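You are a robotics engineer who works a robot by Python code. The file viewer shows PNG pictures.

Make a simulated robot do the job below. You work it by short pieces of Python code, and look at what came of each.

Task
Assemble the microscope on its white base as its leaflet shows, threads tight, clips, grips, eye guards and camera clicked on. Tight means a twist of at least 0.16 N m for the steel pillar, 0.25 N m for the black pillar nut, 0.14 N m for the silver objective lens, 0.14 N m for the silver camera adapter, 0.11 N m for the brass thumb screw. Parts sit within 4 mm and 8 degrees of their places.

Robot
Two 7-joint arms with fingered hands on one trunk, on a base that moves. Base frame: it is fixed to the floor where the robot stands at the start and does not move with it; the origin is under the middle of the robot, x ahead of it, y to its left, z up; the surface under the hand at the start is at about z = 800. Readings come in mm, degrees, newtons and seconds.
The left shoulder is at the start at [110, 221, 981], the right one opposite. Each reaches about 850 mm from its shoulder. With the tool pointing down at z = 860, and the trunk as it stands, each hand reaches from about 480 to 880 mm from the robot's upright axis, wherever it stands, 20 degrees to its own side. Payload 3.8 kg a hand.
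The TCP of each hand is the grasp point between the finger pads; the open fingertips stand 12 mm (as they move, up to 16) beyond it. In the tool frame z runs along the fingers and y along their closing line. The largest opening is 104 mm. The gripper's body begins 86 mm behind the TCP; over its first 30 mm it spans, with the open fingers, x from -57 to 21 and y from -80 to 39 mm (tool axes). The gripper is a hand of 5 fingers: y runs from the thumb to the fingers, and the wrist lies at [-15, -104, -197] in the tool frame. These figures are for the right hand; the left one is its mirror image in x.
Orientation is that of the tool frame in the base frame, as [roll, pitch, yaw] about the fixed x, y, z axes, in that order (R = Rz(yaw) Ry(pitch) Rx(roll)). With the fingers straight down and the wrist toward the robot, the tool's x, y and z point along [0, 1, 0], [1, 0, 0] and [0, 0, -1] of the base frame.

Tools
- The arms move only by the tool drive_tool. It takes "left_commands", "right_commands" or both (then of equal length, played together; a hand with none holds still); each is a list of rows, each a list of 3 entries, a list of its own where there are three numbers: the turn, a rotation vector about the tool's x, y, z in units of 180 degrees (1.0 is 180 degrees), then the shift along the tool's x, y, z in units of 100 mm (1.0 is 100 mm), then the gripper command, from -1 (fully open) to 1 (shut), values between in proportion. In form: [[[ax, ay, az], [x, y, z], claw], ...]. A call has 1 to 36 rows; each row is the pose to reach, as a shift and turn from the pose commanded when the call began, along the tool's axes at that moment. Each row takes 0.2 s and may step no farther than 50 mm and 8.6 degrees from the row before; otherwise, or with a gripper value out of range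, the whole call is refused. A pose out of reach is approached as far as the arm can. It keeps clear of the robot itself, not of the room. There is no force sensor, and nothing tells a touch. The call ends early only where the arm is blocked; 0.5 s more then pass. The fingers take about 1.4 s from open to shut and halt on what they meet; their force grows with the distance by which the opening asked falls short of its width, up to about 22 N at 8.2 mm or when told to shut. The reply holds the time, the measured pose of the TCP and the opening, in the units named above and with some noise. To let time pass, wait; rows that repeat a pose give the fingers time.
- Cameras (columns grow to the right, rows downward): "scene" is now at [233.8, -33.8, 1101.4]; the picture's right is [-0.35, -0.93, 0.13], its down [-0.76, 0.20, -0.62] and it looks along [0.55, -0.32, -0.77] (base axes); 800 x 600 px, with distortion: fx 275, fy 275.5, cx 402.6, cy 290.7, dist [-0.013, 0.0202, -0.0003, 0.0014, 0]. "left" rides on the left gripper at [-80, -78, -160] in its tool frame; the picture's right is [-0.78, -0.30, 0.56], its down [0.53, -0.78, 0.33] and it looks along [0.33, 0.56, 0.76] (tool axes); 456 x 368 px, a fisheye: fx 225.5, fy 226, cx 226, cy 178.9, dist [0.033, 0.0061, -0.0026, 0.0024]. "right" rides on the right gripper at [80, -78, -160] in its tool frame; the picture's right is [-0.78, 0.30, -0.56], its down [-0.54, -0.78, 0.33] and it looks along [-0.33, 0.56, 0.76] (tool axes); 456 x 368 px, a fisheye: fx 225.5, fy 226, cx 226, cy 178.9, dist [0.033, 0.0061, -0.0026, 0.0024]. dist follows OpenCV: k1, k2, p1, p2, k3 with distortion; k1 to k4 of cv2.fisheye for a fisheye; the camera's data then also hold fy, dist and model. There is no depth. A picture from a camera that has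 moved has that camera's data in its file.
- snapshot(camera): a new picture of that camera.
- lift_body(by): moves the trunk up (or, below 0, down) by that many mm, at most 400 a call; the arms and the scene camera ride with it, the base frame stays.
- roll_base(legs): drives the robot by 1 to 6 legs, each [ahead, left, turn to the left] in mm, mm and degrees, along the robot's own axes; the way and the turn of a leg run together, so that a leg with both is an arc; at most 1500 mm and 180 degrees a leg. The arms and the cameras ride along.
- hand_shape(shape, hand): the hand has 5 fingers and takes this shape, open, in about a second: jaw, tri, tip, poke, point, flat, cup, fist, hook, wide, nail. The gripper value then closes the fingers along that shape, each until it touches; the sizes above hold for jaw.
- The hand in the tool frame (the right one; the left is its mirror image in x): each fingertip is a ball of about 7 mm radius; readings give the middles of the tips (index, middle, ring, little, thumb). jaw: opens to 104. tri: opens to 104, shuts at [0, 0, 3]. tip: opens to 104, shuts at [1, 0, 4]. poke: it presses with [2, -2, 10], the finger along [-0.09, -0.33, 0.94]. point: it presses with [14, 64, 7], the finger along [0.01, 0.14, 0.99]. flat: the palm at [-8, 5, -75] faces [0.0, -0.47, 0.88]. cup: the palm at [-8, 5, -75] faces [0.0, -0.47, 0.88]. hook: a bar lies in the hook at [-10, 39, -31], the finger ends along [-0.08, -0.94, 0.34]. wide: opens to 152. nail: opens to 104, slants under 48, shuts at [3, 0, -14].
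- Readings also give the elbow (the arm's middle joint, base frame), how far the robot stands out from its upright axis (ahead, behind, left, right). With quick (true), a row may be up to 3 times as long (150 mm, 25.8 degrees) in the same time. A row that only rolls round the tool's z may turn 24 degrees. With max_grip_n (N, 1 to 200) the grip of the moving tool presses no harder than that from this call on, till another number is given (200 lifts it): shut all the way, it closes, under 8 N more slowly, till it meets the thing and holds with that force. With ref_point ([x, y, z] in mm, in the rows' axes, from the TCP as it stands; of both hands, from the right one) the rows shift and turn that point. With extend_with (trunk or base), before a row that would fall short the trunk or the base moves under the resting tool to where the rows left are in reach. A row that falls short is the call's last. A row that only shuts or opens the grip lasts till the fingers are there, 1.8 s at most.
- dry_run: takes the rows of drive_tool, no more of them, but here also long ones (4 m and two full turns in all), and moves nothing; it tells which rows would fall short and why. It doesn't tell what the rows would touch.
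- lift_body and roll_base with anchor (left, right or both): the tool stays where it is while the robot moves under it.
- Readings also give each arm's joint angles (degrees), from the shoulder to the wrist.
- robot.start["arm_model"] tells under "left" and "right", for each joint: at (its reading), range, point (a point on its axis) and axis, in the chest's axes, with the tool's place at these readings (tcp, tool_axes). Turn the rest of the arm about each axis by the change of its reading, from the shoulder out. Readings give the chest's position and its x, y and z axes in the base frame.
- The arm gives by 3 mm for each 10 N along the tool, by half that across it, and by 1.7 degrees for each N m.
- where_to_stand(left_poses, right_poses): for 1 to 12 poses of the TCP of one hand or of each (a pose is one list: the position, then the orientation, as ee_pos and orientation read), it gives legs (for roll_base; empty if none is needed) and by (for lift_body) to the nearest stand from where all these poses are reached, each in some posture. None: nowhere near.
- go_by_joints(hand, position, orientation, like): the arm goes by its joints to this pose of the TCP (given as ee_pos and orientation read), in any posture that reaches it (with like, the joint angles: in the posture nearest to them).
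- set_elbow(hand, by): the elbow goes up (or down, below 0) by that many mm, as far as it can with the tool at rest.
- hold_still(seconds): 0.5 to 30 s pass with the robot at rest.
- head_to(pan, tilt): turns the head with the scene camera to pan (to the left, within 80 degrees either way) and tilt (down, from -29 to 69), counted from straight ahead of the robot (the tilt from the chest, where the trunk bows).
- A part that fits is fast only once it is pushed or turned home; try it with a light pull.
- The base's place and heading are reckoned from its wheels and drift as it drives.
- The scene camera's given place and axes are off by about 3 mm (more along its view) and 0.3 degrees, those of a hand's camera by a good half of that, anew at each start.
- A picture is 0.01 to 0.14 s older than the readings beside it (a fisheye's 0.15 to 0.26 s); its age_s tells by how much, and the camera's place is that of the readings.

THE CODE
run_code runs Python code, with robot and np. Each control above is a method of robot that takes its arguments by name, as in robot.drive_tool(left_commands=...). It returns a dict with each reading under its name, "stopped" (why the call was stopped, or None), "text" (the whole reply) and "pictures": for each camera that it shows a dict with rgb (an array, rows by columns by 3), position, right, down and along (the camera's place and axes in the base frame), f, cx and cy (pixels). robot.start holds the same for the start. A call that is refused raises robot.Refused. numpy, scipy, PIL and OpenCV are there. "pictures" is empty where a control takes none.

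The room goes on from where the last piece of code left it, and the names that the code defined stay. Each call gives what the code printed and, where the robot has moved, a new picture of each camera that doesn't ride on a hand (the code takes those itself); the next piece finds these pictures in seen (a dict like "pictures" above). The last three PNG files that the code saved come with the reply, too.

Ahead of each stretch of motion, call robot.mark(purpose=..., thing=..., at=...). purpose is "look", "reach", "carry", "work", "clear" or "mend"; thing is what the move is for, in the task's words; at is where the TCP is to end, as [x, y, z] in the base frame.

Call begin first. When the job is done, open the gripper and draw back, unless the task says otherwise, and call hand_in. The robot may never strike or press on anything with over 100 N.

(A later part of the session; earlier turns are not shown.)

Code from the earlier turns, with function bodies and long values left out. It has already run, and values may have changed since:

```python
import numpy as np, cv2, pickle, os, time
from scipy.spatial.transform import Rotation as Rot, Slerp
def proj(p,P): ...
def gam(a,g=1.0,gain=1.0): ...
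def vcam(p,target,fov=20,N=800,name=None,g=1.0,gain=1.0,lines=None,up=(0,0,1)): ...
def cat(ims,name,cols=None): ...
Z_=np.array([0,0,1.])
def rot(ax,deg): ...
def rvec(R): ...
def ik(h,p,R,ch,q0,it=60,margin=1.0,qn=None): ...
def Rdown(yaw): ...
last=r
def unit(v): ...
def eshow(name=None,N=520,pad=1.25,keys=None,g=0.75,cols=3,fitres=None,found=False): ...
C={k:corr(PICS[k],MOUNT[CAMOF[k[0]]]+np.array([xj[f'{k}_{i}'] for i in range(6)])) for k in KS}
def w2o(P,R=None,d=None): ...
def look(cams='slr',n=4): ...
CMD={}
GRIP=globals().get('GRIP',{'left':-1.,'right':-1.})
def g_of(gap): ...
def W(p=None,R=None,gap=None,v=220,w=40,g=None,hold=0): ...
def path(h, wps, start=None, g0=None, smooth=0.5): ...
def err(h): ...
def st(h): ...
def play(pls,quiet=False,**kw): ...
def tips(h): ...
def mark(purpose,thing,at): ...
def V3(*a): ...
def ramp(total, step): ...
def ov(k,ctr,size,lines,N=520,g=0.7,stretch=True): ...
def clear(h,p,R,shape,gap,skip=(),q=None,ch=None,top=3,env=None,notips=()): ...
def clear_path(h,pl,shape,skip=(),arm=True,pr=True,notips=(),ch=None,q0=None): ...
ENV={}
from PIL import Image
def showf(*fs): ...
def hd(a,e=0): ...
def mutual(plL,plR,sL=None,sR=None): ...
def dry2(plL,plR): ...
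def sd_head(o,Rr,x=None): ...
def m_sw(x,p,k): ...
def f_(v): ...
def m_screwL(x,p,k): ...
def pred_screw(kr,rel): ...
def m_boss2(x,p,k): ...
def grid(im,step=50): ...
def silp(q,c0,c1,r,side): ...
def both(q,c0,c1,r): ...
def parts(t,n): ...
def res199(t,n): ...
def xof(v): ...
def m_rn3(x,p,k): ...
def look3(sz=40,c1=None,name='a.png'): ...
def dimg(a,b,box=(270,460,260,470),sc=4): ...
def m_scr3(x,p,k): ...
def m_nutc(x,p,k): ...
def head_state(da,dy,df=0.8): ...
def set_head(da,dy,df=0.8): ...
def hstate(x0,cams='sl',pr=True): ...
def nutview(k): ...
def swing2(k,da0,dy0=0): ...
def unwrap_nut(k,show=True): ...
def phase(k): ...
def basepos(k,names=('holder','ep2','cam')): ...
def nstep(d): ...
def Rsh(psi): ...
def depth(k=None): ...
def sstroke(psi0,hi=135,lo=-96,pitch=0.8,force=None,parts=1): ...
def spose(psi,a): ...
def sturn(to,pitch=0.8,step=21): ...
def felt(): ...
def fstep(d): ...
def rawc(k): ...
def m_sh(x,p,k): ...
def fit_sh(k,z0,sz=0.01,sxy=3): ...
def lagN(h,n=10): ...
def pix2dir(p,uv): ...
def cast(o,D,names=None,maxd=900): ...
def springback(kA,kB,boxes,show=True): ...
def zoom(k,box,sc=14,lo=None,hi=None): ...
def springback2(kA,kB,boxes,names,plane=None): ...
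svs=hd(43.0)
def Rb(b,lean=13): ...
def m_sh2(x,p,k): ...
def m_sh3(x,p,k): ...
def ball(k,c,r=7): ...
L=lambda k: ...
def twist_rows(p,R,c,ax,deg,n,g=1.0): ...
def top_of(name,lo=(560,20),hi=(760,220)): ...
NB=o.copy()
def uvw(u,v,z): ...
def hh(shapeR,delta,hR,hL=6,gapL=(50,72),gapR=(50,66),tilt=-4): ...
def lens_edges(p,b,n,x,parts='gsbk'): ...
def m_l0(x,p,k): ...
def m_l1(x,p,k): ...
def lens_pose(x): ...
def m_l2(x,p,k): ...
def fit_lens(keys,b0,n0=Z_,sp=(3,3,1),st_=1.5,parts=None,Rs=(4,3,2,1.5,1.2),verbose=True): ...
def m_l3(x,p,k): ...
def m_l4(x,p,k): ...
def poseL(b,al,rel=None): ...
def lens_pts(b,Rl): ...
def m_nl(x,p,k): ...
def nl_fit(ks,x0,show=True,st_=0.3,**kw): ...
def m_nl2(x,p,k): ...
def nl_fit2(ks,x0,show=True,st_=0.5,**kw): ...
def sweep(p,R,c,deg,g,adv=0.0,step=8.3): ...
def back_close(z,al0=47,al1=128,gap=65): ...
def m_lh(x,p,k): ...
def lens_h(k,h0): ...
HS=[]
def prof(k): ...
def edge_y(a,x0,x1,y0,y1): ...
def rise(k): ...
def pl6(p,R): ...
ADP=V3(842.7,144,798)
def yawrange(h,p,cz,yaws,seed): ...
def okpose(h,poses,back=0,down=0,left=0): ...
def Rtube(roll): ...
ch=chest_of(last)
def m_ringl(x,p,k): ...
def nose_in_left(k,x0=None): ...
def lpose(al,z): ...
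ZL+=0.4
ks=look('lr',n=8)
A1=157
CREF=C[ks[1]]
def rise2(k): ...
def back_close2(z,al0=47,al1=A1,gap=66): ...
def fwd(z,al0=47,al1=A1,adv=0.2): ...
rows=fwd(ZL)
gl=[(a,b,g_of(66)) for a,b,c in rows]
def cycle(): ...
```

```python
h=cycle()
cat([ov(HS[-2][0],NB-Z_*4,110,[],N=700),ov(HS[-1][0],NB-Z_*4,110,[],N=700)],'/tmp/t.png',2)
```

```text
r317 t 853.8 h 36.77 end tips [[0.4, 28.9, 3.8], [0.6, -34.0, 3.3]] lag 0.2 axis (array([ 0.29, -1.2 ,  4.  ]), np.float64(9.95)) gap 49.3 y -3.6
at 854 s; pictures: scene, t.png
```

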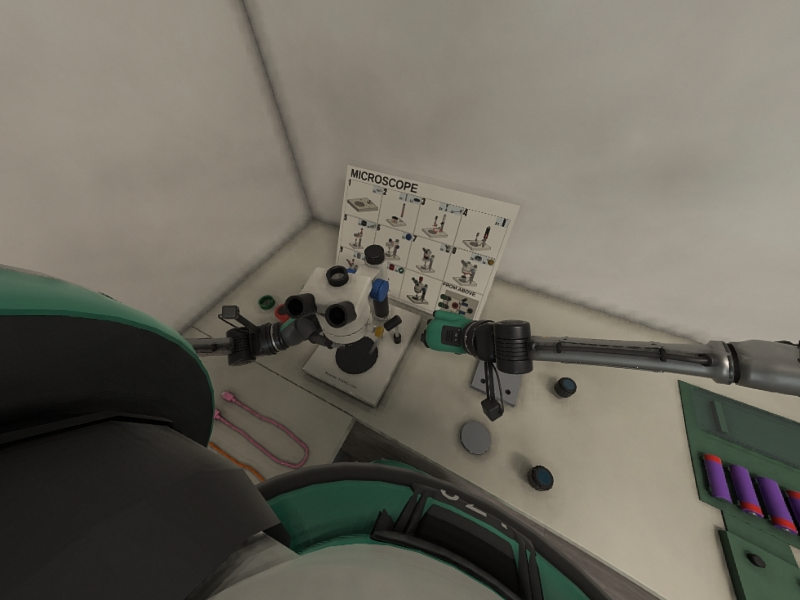

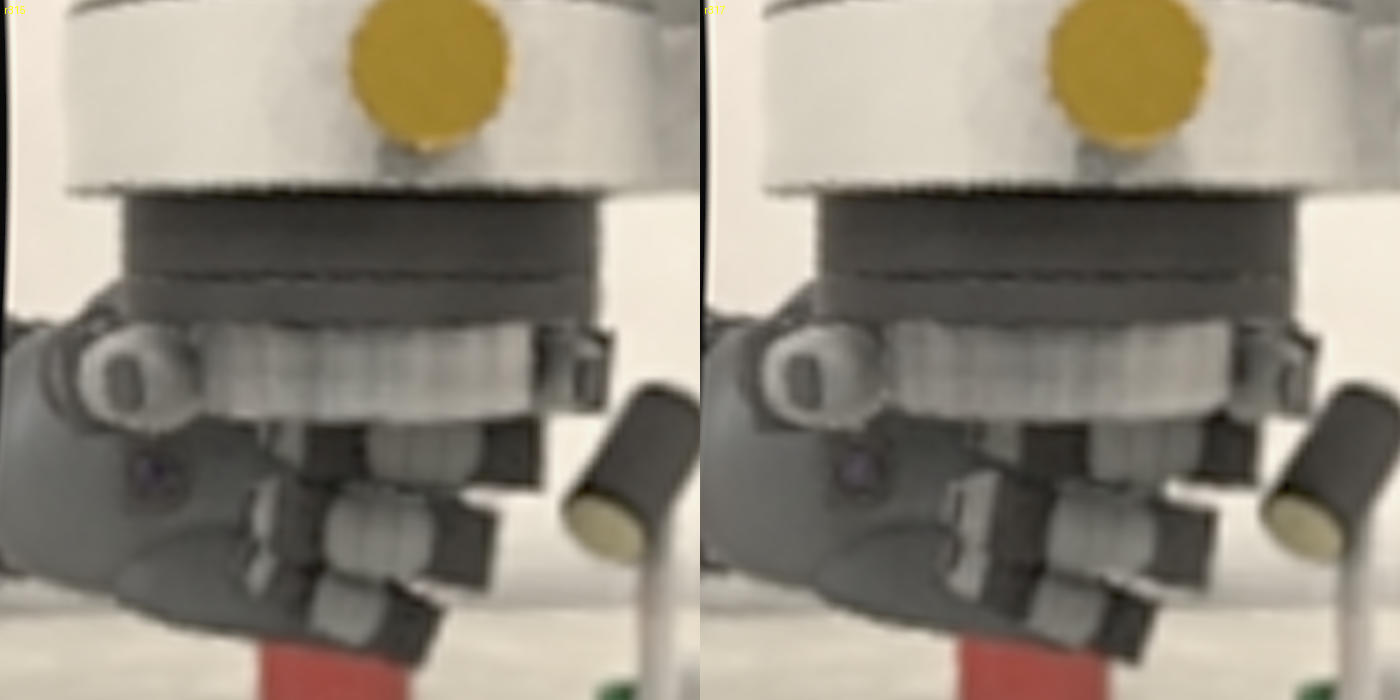

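```python
ks=look('lrs',n=8); print(ks)
showf(m_sw); showf(head_state)
best=[]
for dy0 in (6,10,14,18):
    x=swing2(ks[2],-0.5,dy0); print(dy0,{a:round(float(b),2) for a,b in x.items()})
eshow('/tmp/a.png',N=900)
```

```text
['l318', 'r318', 's318']
m_sw (x, p, k) :: th=-np.degrees((x['da']/120.0)); o=(PIL_+(rot(Z_,th)@(V3(hx0['x'],hx0['y'],0)-PIL_))); return m_head(dict(hx0,x=(o[0]+(x['df']*fv[0])),y=(o[1]+(x['df']*fv[1])),yaw=((hx0['yaw']+th)+x['dy']),nose=0,body=0),p,k) 

head_state (da, dy, df=0.8) :: th=-np.degrees((da/120.0)); o=((PIL_+(rot(Z_,th)@(V3(hx0['x'],hx0['y'],0)-PIL_)))+(fv*df)); o[2]=hx0['z']; return (o,rot(Z_,((hx0['yaw']+th)+dy))) 

6 {'da': -2.2, 'df': 0.62, 'dy': 10.65}
10 {'da': -2.15, 'df': 0.62, 'dy': 10.71}
14 {'da': -2.17, 'df': 0.62, 'dy': 10.69}
18 {'da': -2.17, 'df': 0.63, 'dy': 10.69}
at 854 s; pictures: a.png
```

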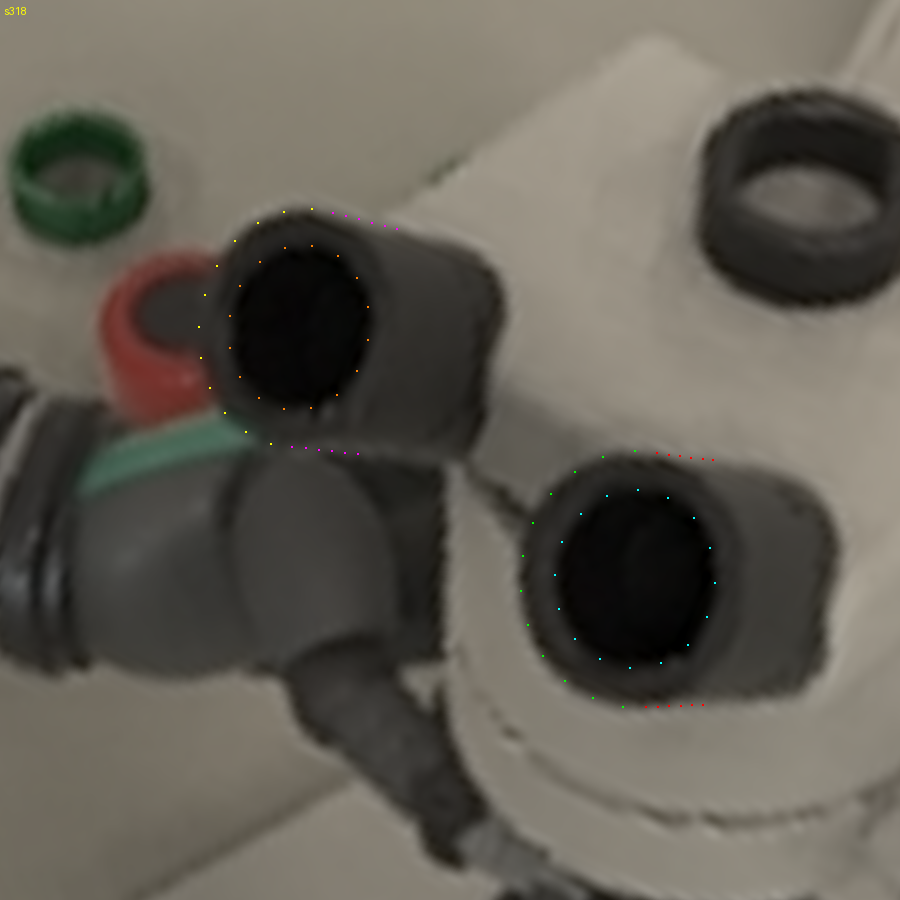

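```python
oF,RF=head_state(-2.0,-0.2,0.7); oN,RN=set_head(-2.2,10.7,0.6)
fF=RF[:,0]; sF=hd(np.degrees(np.arctan2(fF[1],fF[0]))-90)
def hp(o,R,u,v,w):  # v>0: left of base
    f=R[:,0]; s=hd(np.degrees(np.arctan2(f[1],f[0]))-90); return o+f*u+s*v+Z_*w
ballF=hp(oF,RF,-38,-39,113)
ballN=hp(oN,RN,-38,-39,113); print(ballF,ballN,(ballN-ballF)@fF,(ballN-ballF)@sF)
gB=46
yI=gB/2+7
for yaw,lean in ((43,10),(30,10),(20,10),(55,10)):
    R=rot(sF,lean)@Rdown(yaw)
    b0=ballF-fF*17
    p=b0-R@V3(0.3,yI,4.5)
    q,e=ik('right',*w2o(p,R),ch,np.array(last['right_joint angles']),it=100,margin=4)
    print(yaw,R[:,2].round(2),q.round(),round(e,1),clear('right',p,R,'tip',gB,q=q,top=4))
    ENVs=ENV['head']; ENV['head']=sd_head(oF,RF); p=ballF+fF*3-R@V3(0.3,yI,4.5); print('    final',clear('right',p,R,'tip',gB,q=q,top=3,notips=('head',))); ENV['head']=ENVs
```

```text
[ 655.3    61.51 1046.13] [ 665.64   61.94 1046.13] -6.839922021894183 7.761810792955346
43 [-0.12  0.13 -0.98] [ 105.   10. -107.   90.  123.  -42.  -17.] 0.0 [(7.9, 'head', 'tipI'), (38.4, 'arm', 'tipI'), (39.3, 'gripR', 'tipI'), (51.1, 'nut', 'little')]
    final [(-2.3, 'head', 'index'), (40.7, 'arm', 'tipI'), (47.3, 'gripR', 'tipI')]
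30 [-0.12  0.13 -0.98] [ 105.   11. -105.   96.  106.  -41.   10.] 0.1 [(7.9, 'head', 'tipI'), (38.3, 'arm', 'tipI'), (39.3, 'gripR', 'tipI'), (51.6, 'nut', 'index')]
    final [(-1.3, 'head', 'index'), (40.6, 'arm', 'tipI'), (47.3, 'gripR', 'tipI')]
20 [-0.12  0.13 -0.98] [ 102.   11. -100.  100.   90.  -47.   30.] 0.0 [(8.0, 'head', 'tipI'), (38.3, 'arm', 'tipI'), (39.3, 'gripR', 'tipI'), (51.0, 'nut', 'index')]
    final [(-0.5, 'head', 'index'), (40.6, 'arm', 'tipI'), (47.3, 'gripR', 'tipI')]
55 [-0.12  0.13 -0.98] [ 102.    7. -105.   82.  133.  -49.  -37.] 0.0 [(7.9, 'head', 'tipI'), (38.4, 'arm', 'tipI'), (39.3, 'gripR', 'tipI'), (45.5, 'nut', 'little')]
    final [(-3.1, 'head', 'index'), (40.7, 'arm', 'tipI'), (47.3, 'gripR', 'tipI')]
at 854 s; pictures: none, as the robot has not moved
```

```python
RB=rot(sF,10)@Rdown(25); iB=V3(0.3,yI,4.5)
pB0=ballF-fF*16-RB@iB
p,R=CMD['right']
wr=[W(V3(612,-45,960),Rot.from_rotvec(rvec(RB@R.T)*0.6).as_matrix()@R,gap=gB),W(pB0-sF*35+Z_*5,RB),W(pB0,RB,v=70,hold=0.3)]
plR=path('right',wr); clear_path('right',plR,'tip')
pL,RL=CMD['left']; plL=[(pL-Z_*0.3,RL,g_of(62)),(pL-Z_*0.6,RL,g_of(62))]
mutual(plL,plR); dry2(plL,plR)
```

```text
right clear [(6.7, 'head', 'tipI', 10), (38.3, 'arm', 'tipI', 12), (38.5, 'lampR', 'index', 3), (39.6, 'gripR', 'tipI', 12), (43.4, 'desk', 'tipI', 0)] ik 0.1 rows 14
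mutual (108.7, 4, (np.int64(10), np.int64(8)))
dry2: every row is in reach
at 854 s; pictures: scene
```

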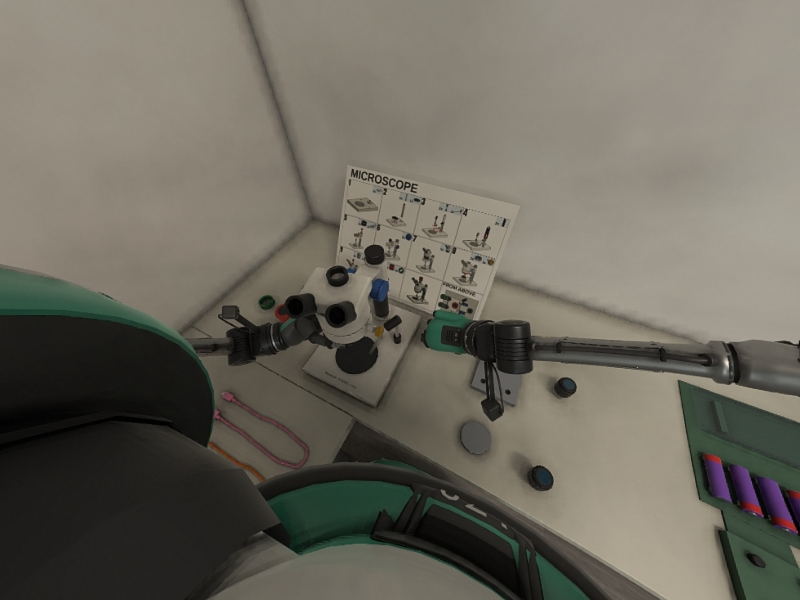

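```python
mark('mend','head',pB0)
play({'left':plL,'right':plR}); print(tips('right')[[0,4]].tolist())
ks=look('lrs',n=6); print(ks)
cat([ov(ks[1],ballF,150,[],N=700),ov(ks[2],ballF,170,[],N=700)],'/tmp/u.png',2)
x=swing2(ks[2],-2.2,10.7); print(x)
```

```text
l t 857.0 p [660.78 113.75 922.09] z [-0.68, -0.73, 0.071] yaw -43.0 err [-0.36 -1.25 -1.57] [-0.08 -0.01  0.11] gap 61.2 q [-8, 74, -44, 94, 25, 59, 114] elb [620, 500, 1160]
r t 857.0 p [ 638.98   38.44 1053.99] z [-0.118, 0.123, -0.985] yaw 25.2 err [-0.96  2.1   1.8 ] [-0.13 -0.11 -0.03] gap 45.6 q [104, 11, -103, 99, 97, -43, 22] elb [313, -237, 1315]
[[-0.2, 30.4, 3.3], [-0.7, -30.8, 2.5]]
['l319', 'r319', 's319']
{'da': np.float64(-1.6688442145090352), 'df': np.float64(0.6416116778533396), 'dy': np.float64(11.04161177520057)}
at 857 s; pictures: scene, u.png
```

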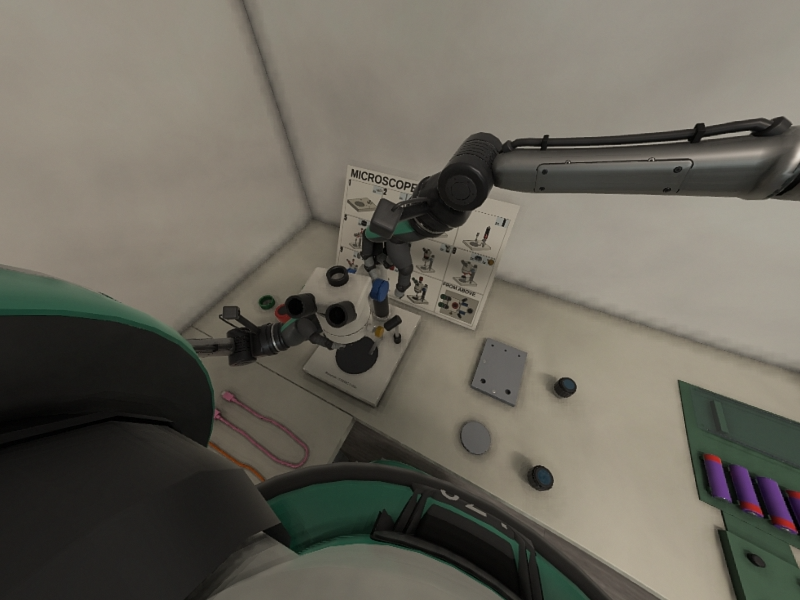

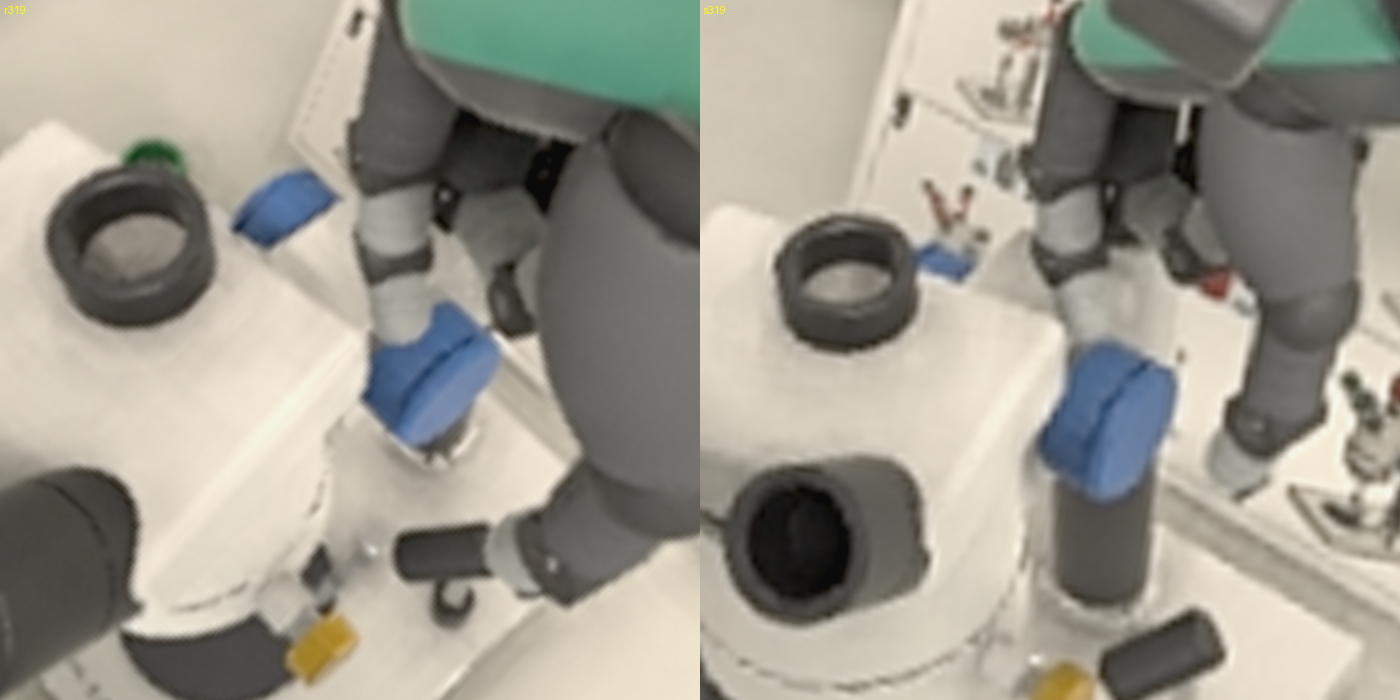

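```python
def pushpose(dy,u=-38,v=-37):
    o,R=head_state(-1.9,dy,0.65)
    return hp(o,R,u,v,111.5)-RB@V3(0,30.4,3.8)-V3(-1,1.5,1),RB,GRIP['right']
rows=[pushpose(11,-44,-41),pushpose(11,-42),pushpose(11,-39)]+[pushpose(d) for d in (9,7,5,3,1.5)]
mark('mend','head',rows[-1][0])
play({'right':rows+rows[-1:]*2}); print(tips('right')[[0,4]].tolist())
ks=look('rs',n=6); print(ks)
cat([ov(ks[0],ballF,150,[],N=700),ov(ks[1],ballF,170,[],N=700)],'/tmp/u.png',2)
for d0 in (3,7): print(swing2(ks[1],-1.9,d0))
```

```text
r t 859.1 p [ 634.43   47.51 1050.29] z [-0.117, 0.12, -0.986] yaw 24.8 err [ 2.04 -0.49  1.22] [-0.35 -0.1  -0.42] gap 48.3 q [105, 10, -104, 100, 95, -42, 25] elb [314, -235, 1321]
[[-0.1, 31.8, 3.3], [-0.7, -30.8, 2.5]]
['r320', 's320']
{'da': np.float64(-1.1633946124535304), 'df': np.float64(4.618661591442825), 'dy': np.float64(8.400352404241811)}
{'da': np.float64(-3.7353388763969755), 'df': np.float64(1.0805276528619128), 'dy': np.float64(8.173388118639139)}
at 859 s; pictures: scene, u.png
```

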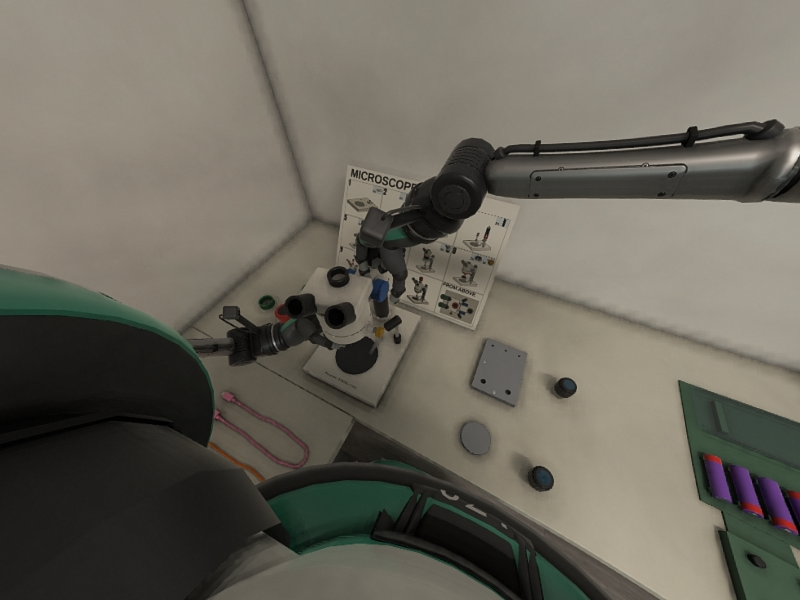

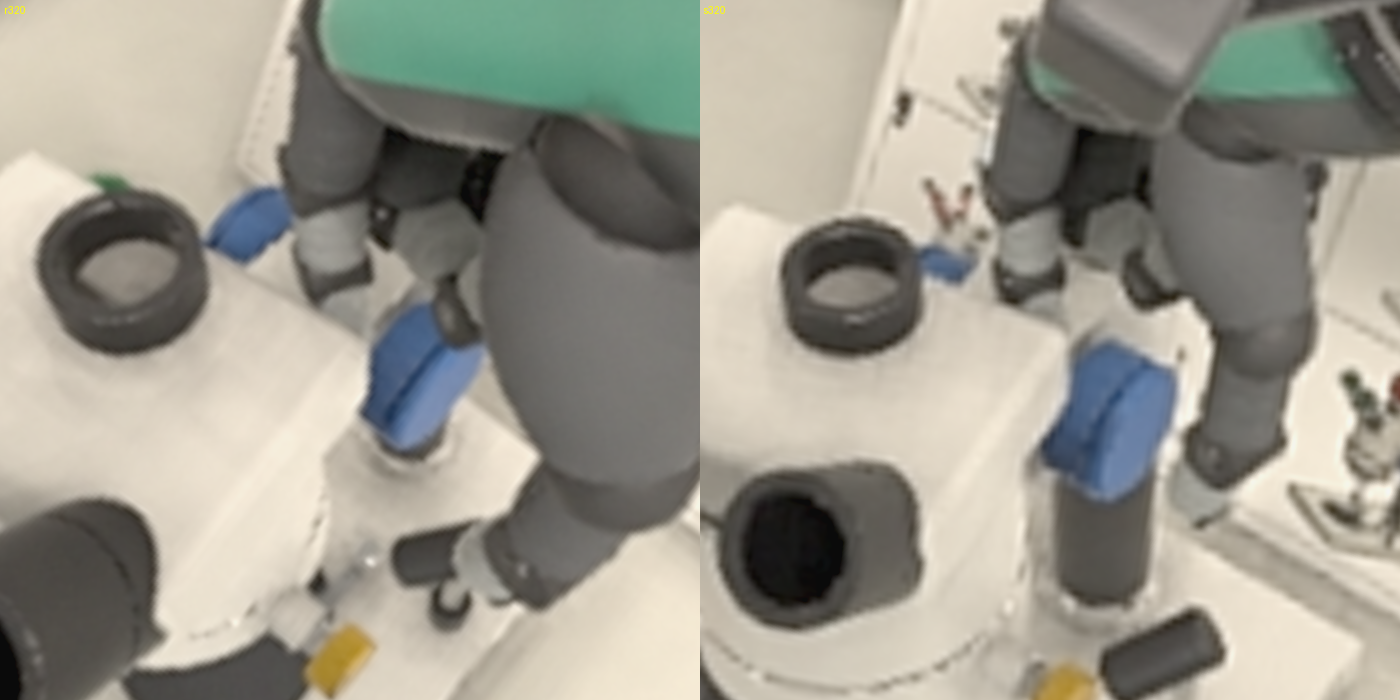

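```python
p,R=lpose(47,ZL+0.6)
mark('work','silver objective lens',lpose(72,ZL+0.6)[0])
play({'left':[(p,R,g_of(60)),(p,R,1.0),(p,R,1.0)]},max_grip_n=17); print(tips('left')[[0,4]].tolist())
k0=look('l',n=8)[0]; print(nose_in_left(k0))
rows=[lpose(a,ZL+0.6)+(1.0,) for a in (50,54,58,62,66,69)]
play({'left':rows+rows[-1:]*3}); print(tips('left')[[0,4]].tolist(),tips('right')[[0,4]].tolist()); st('right')
ks=look('lrs',n=8); print(ks)
print(swing2(ks[2],-3.0,8.2))
cat([zoom(k,(195,180,275,270),sc=8,lo=10,hi=110) for k in (k0,ks[0])]+[ov(ks[2],ballF,170,[],N=720)],'/tmp/v.png',3)
```

```text
l t 861.7 p [660.78 114.25 923.79] z [-0.68, -0.73, 0.071] yaw -43.0 err [-0.36 -0.75 -1.07] [-0.08 -0.01  0.11] gap 44.9 q [-9, 74, -44, 94, 25, 59, 114] elb [620, 501, 1160]
[[-0.7, 27.1, 3.8], [0.1, -34.7, 2.9]]
(array([ 0.27, -3.18,  3.45]), np.float64(10.14))
l t 863.9 p [659.97 116.55 923.69] z [-0.37, -0.927, 0.068] yaw -21.8 err [-0.99  0.26 -1.17] [ 0.19  0.2  -0.7 ] gap 45.7 q [-25, 76, -38, 106, 55, 56, 84] elb [606, 520, 1172]
[[-0.7, 27.1, 3.8], [1.0, -35.4, 2.7]] [[-0.1, 31.7, 4.1], [-0.7, -30.8, 2.5]]
r t 863.9 p [ 634.14   46.31 1051.69] z [-0.117, 0.123, -0.986] yaw 24.8 err [ 1.75 -1.69  2.62] [-0.22 -0.15 -0.43] gap 46.8 q [105, 11, -104, 101, 95, -42, 25] elb [316, -235, 1317]
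['l322', 'r322', 's322']
{'da': np.float64(-6.410060474325429), 'df': np.float64(2.2039380541698383), 'dy': np.float64(8.938807132113968)}
at 864 s; pictures: scene
```

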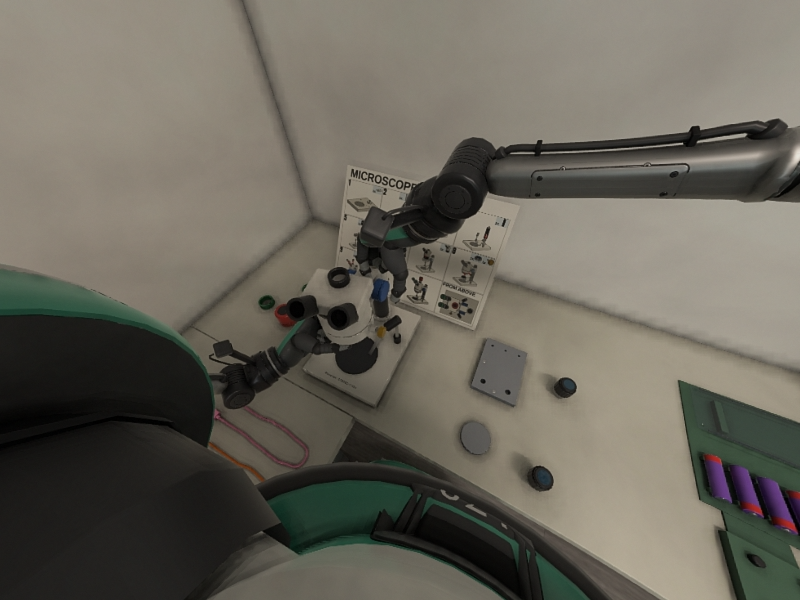

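View /tmp/v.png

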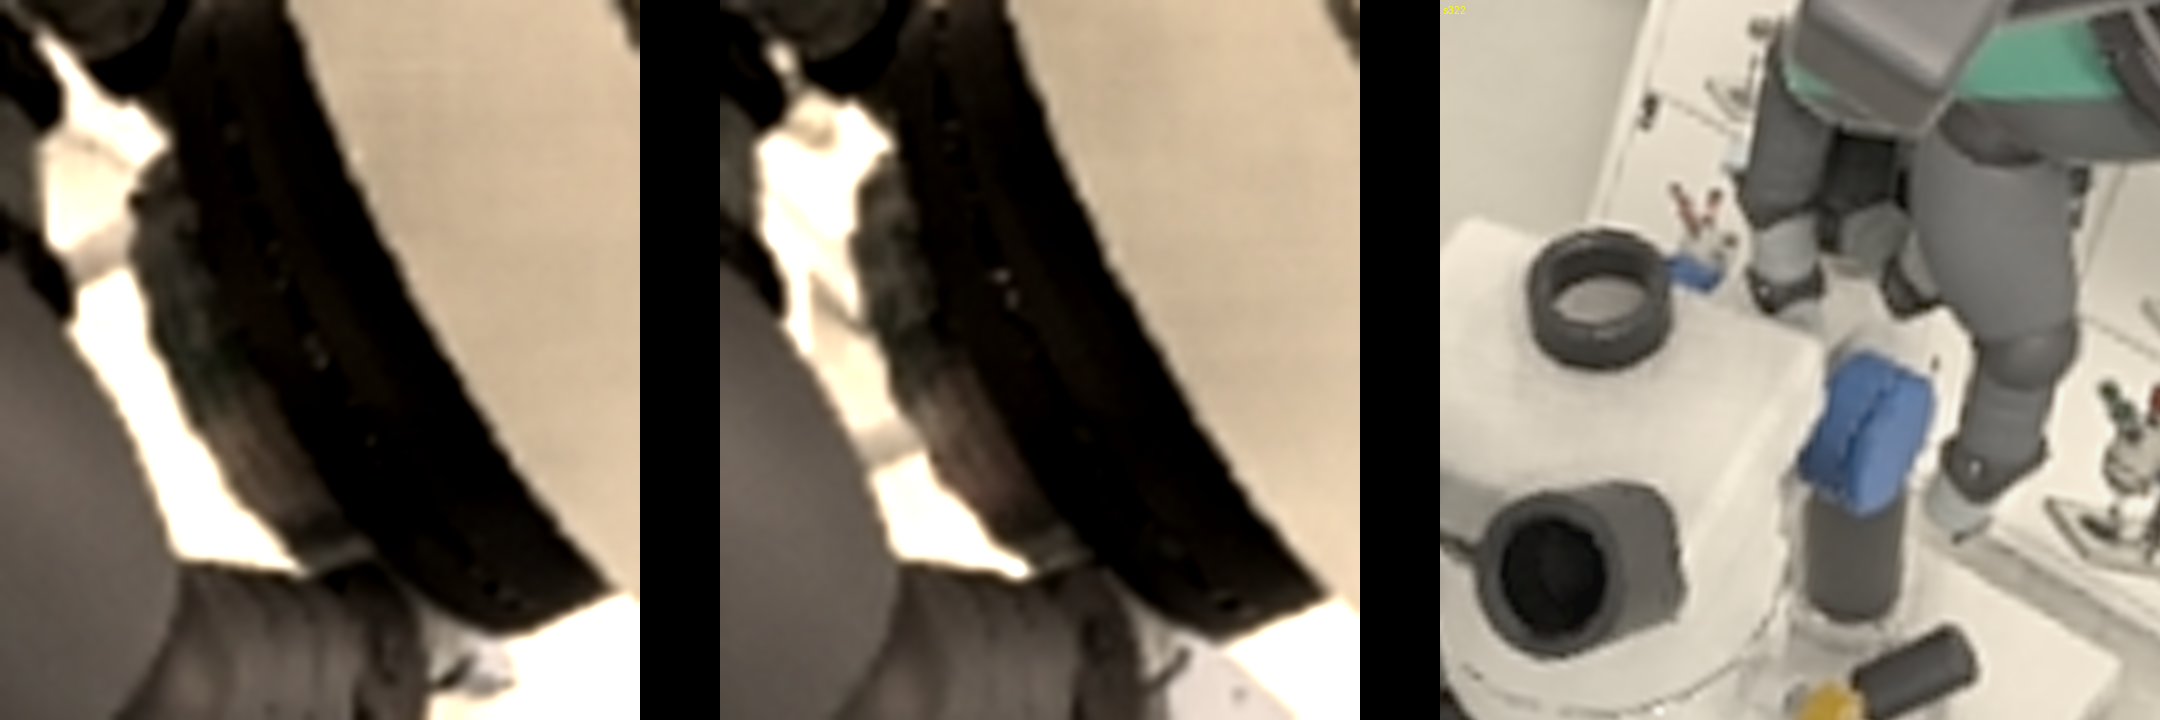

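```python
p,R=CMD['right']
plL=[lpose(a,ZL+0.3)+(1.0,) for a in (67.5,66,65,65,65,65)]
plR=[(p-fF*d,R,GRIP['right']) for d in (0.5,3,8,14,17,17)]
mark('mend','head',plL[-1][0])
play({'left':plL,'right':plR})
ks=look('lrs',n=8); print(ks)
print(swing2(ks[2],-2.5,8.5))
cat([ov(ks[0],NB+Z_*40,170,[],N=720),ov(ks[2],NB+Z_*90,200,[],N=720)],'/tmp/w.png',2)
```

```text
l t 865.4 p [660.07 116.55 923.69] z [-0.423, -0.904, 0.068] yaw -25.1 err [-0.96  0.49 -0.87] [0.13 0.09 0.  ] gap 45.4 q [-23, 76, -38, 105, 51, 56, 89] elb [612, 517, 1172]
r t 865.4 p [ 644.19   37.06 1049.89] z [-0.122, 0.124, -0.985] yaw 25.2 err [0.04 1.34 0.82] [-0.12  0.11 -0.1 ] gap 43.7 q [105, 10, -104, 97, 98, -43, 21] elb [318, -235, 1315]
['l323', 'r323', 's323']
{'da': np.float64(-5.056521828352215), 'df': np.float64(0.4287273641425959), 'dy': np.float64(8.648243960164333)}
at 865 s; pictures: scene, w.png
```

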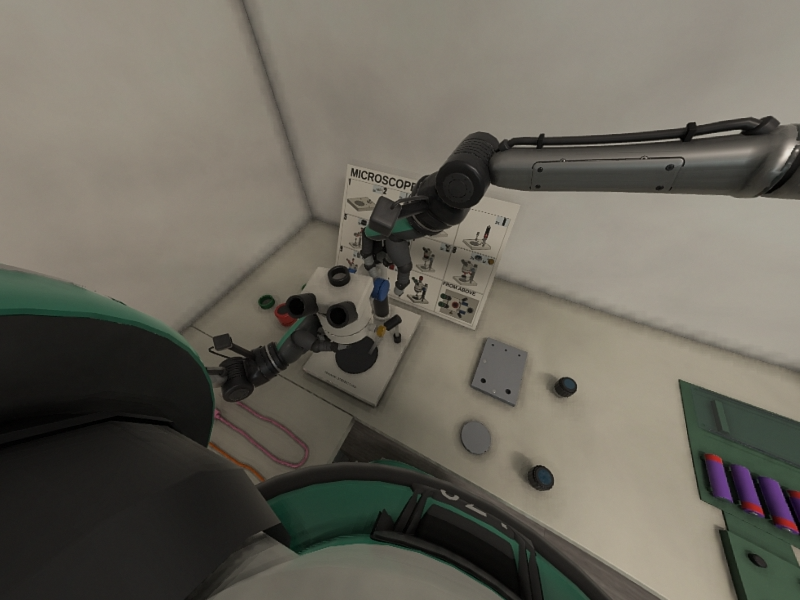

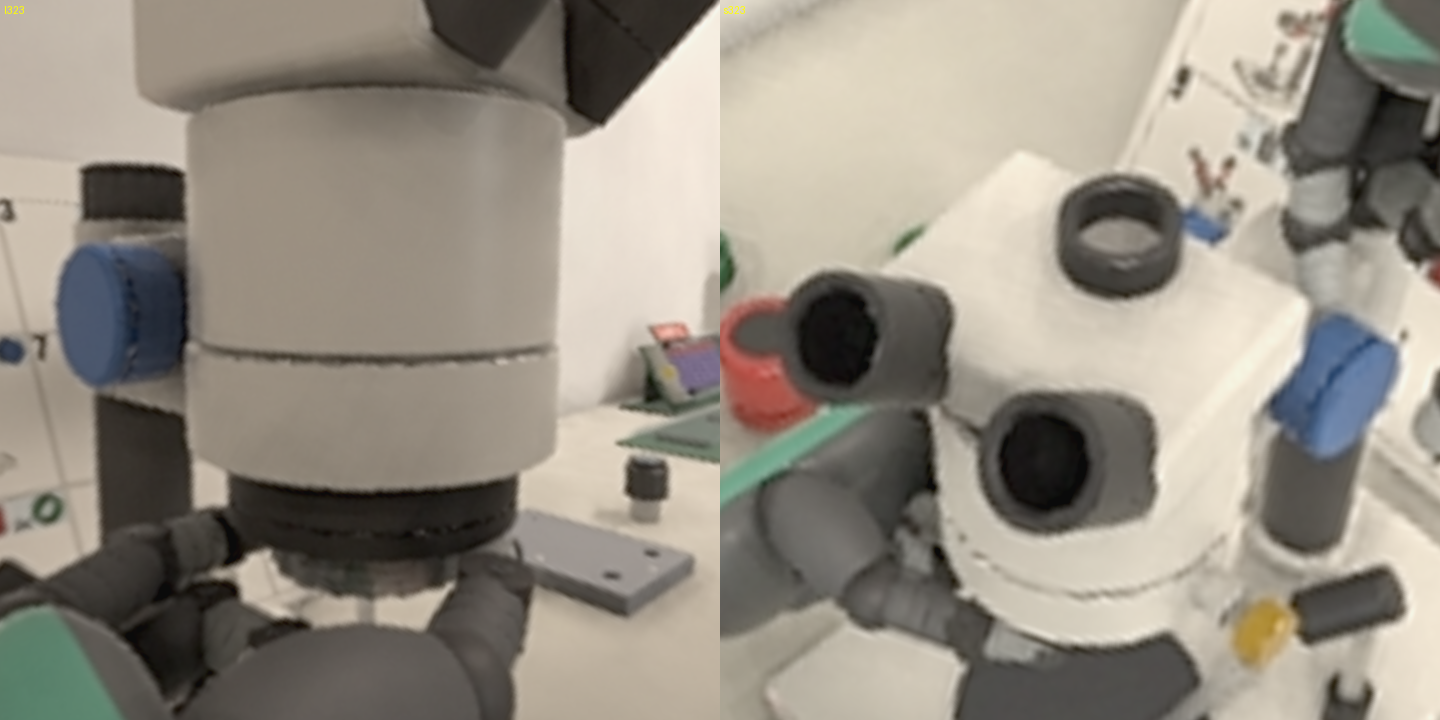

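```python
ax_,_=nose_in_left(ks[0]); print(ax_,_)
pL,RL=CMD['left']; cA=pL+RL@V3(0,-3.6,max(ax_[2],3))
def turnback(deg,shift,n):
    pL,RL=CMD['left']; c=pL+RL@V3(0,-3.6,5.0)
    return [(c+rot(Z_,deg*i/n)@(pL-c)+shift*i/n,rot(Z_,deg*i/n)@RL,1.0) for i in range(1,n+1)]
rows=turnback(-7.5,svs*2.5,4)
play({'left':rows+rows[-1:]*3}); print(tips('left')[[0,4]].tolist())
ks=look('ls',n=8); print(ks, nose_in_left(ks[0]))
for d0 in (2,5,8): print(swing2(ks[1],-3,d0))
```

```text
[ 0.38 -2.62  5.09] 9.76
l t 866.9 p [661.27 116.36 924.49] z [-0.536, -0.842, 0.067] yaw -32.5 err [-1.94 -0.69 -0.07] [ 0.07 -0.16  0.11] gap 45.0 q [-18, 76, -40, 101, 41, 56, 99] elb [616, 511, 1169]
[[-0.7, 27.1, 3.8], [0.0, -36.4, 2.4]]
['l324', 's324'] (array([ 0.38, -3.47,  5.24]), np.float64(10.08))
{'da': np.float64(-4.9597202134915666), 'df': np.float64(0.3505659467847383), 'dy': np.float64(3.2798110400255593)}
{'da': np.float64(-4.964415438074167), 'df': np.float64(0.34728066121969325), 'dy': np.float64(3.2726465222314935)}
{'da': np.float64(-4.960420496395075), 'df': np.float64(0.3489103942317852), 'dy': np.float64(3.2740690537908477)}
at 867 s; pictures: scene
```

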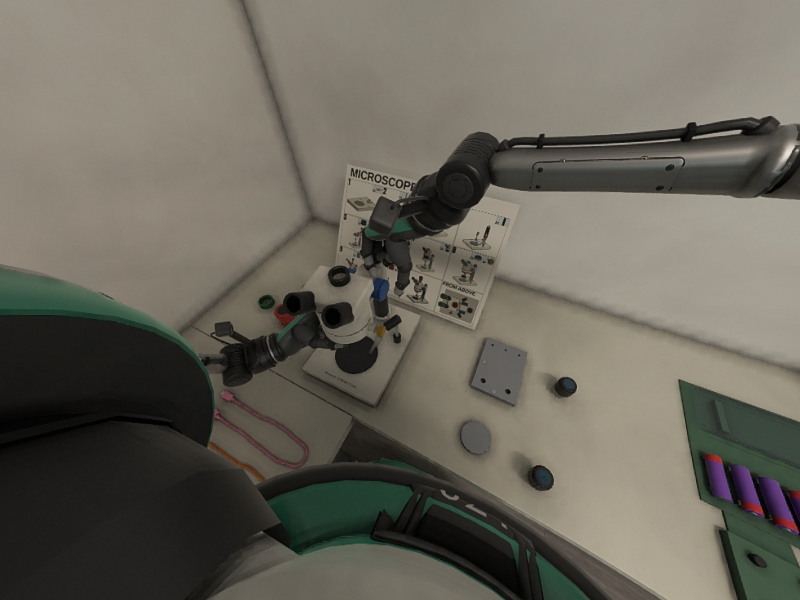

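```python
rows=turnback(-4.7,svs*3.0,3)
play({'left':rows+rows[-1:]*3}); print(tips('left')[[0,4]].tolist())
ks=look('ls',n=8); print(ks, nose_in_left(ks[0]))
for d0 in (0,2): print(swing2(ks[1],-3,d0))
```

```text
l t 868.2 p [664.46 118.17 924.39] z [-0.6, -0.797, 0.065] yaw -37.0 err [-1.11 -0.44 -0.17] [ 0.19 -0.17  0.31] gap 44.7 q [-14, 76, -41, 98, 34, 57, 106] elb [618, 509, 1168]
[[-0.7, 27.1, 3.8], [-0.2, -35.2, 3.4]]
['l325', 's325'] (array([ 0.43, -3.62,  6.05]), np.float64(10.05))
{'da': np.float64(-2.6999034468307066), 'df': np.float64(0.6225955201198926), 'dy': np.float64(1.1473185653757507)}
{'da': np.float64(-2.686609124959962), 'df': np.float64(0.6302313811511238), 'dy': np.float64(1.163858969802318)}
at 868 s; pictures: scene
```

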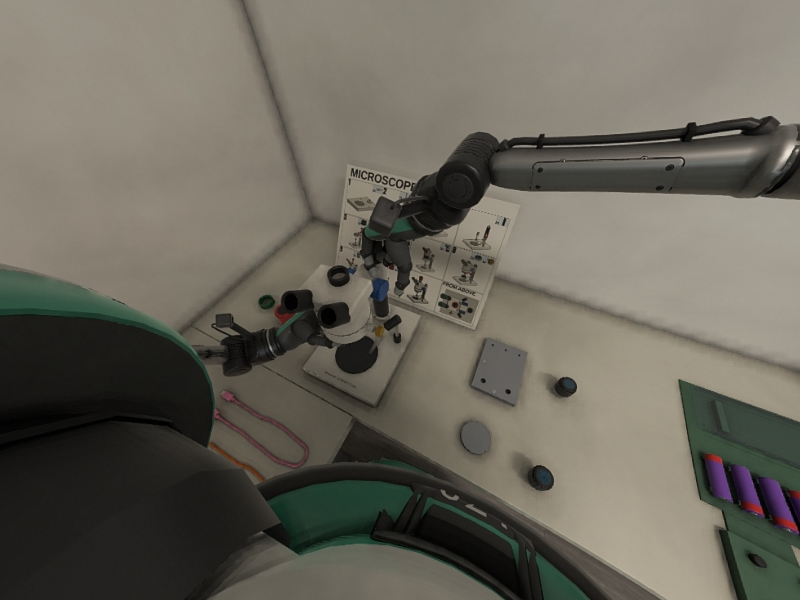

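```python
def views(c,n=8,elmax=90):
    cand=[]
    for k,p in C.items():
        try:
            d=c-p['position']; dist=np.linalg.norm(d); el=np.degrees(np.arcsin(-d[2]/dist))
            uv=proj(p,c); H_,W_=p['rgb'].shape[:2]
            if unit(d)@p['along']>0.3 and 22<uv[0]<W_-22 and 22<uv[1]<H_-22 and el<elmax: cand.append((dist/p['f']/max(0.4,np.cos(np.radians(el))),k,round(el),round(dist),p['position']))
        except Exception as e: pass
    cand.sort(key=lambda t:t[0]); out=[]
    for b in cand:
        if all(np.linalg.norm(b[4]-o[4])>20 for o in out): out.append(b)
    print([(o[1],o[2],o[3]) for o in out[:n]]); return [o[1] for o in out[:n]]
ka=views(ADP+Z_*19,12)
cat([ov(k,ADP+Z_*19,70,[],N=400,g=0.9) for k in ka],'/tmp/a.png',4)
im=Image.fromarray(gam(C['l291']['rgb'],0.8)).crop((20,0,200,150)).resize((1440,1200),Image.LANCZOS).rotate(38); im.save('/tmp/b.png')
```

```text
[('l39', 17, 288), ('l291', 40, 252), ('l97', 60, 174), ('l302', 39, 274), ('l79', 34, 306), ('l323', 37, 299), ('r90', 37, 324), ('r25', 29, 351), ('l69', 40, 316), ('r100', 40, 319), ('r95', 37, 336), ('r273', 16, 405)]
at 868 s; pictures: a.png, b.png
```

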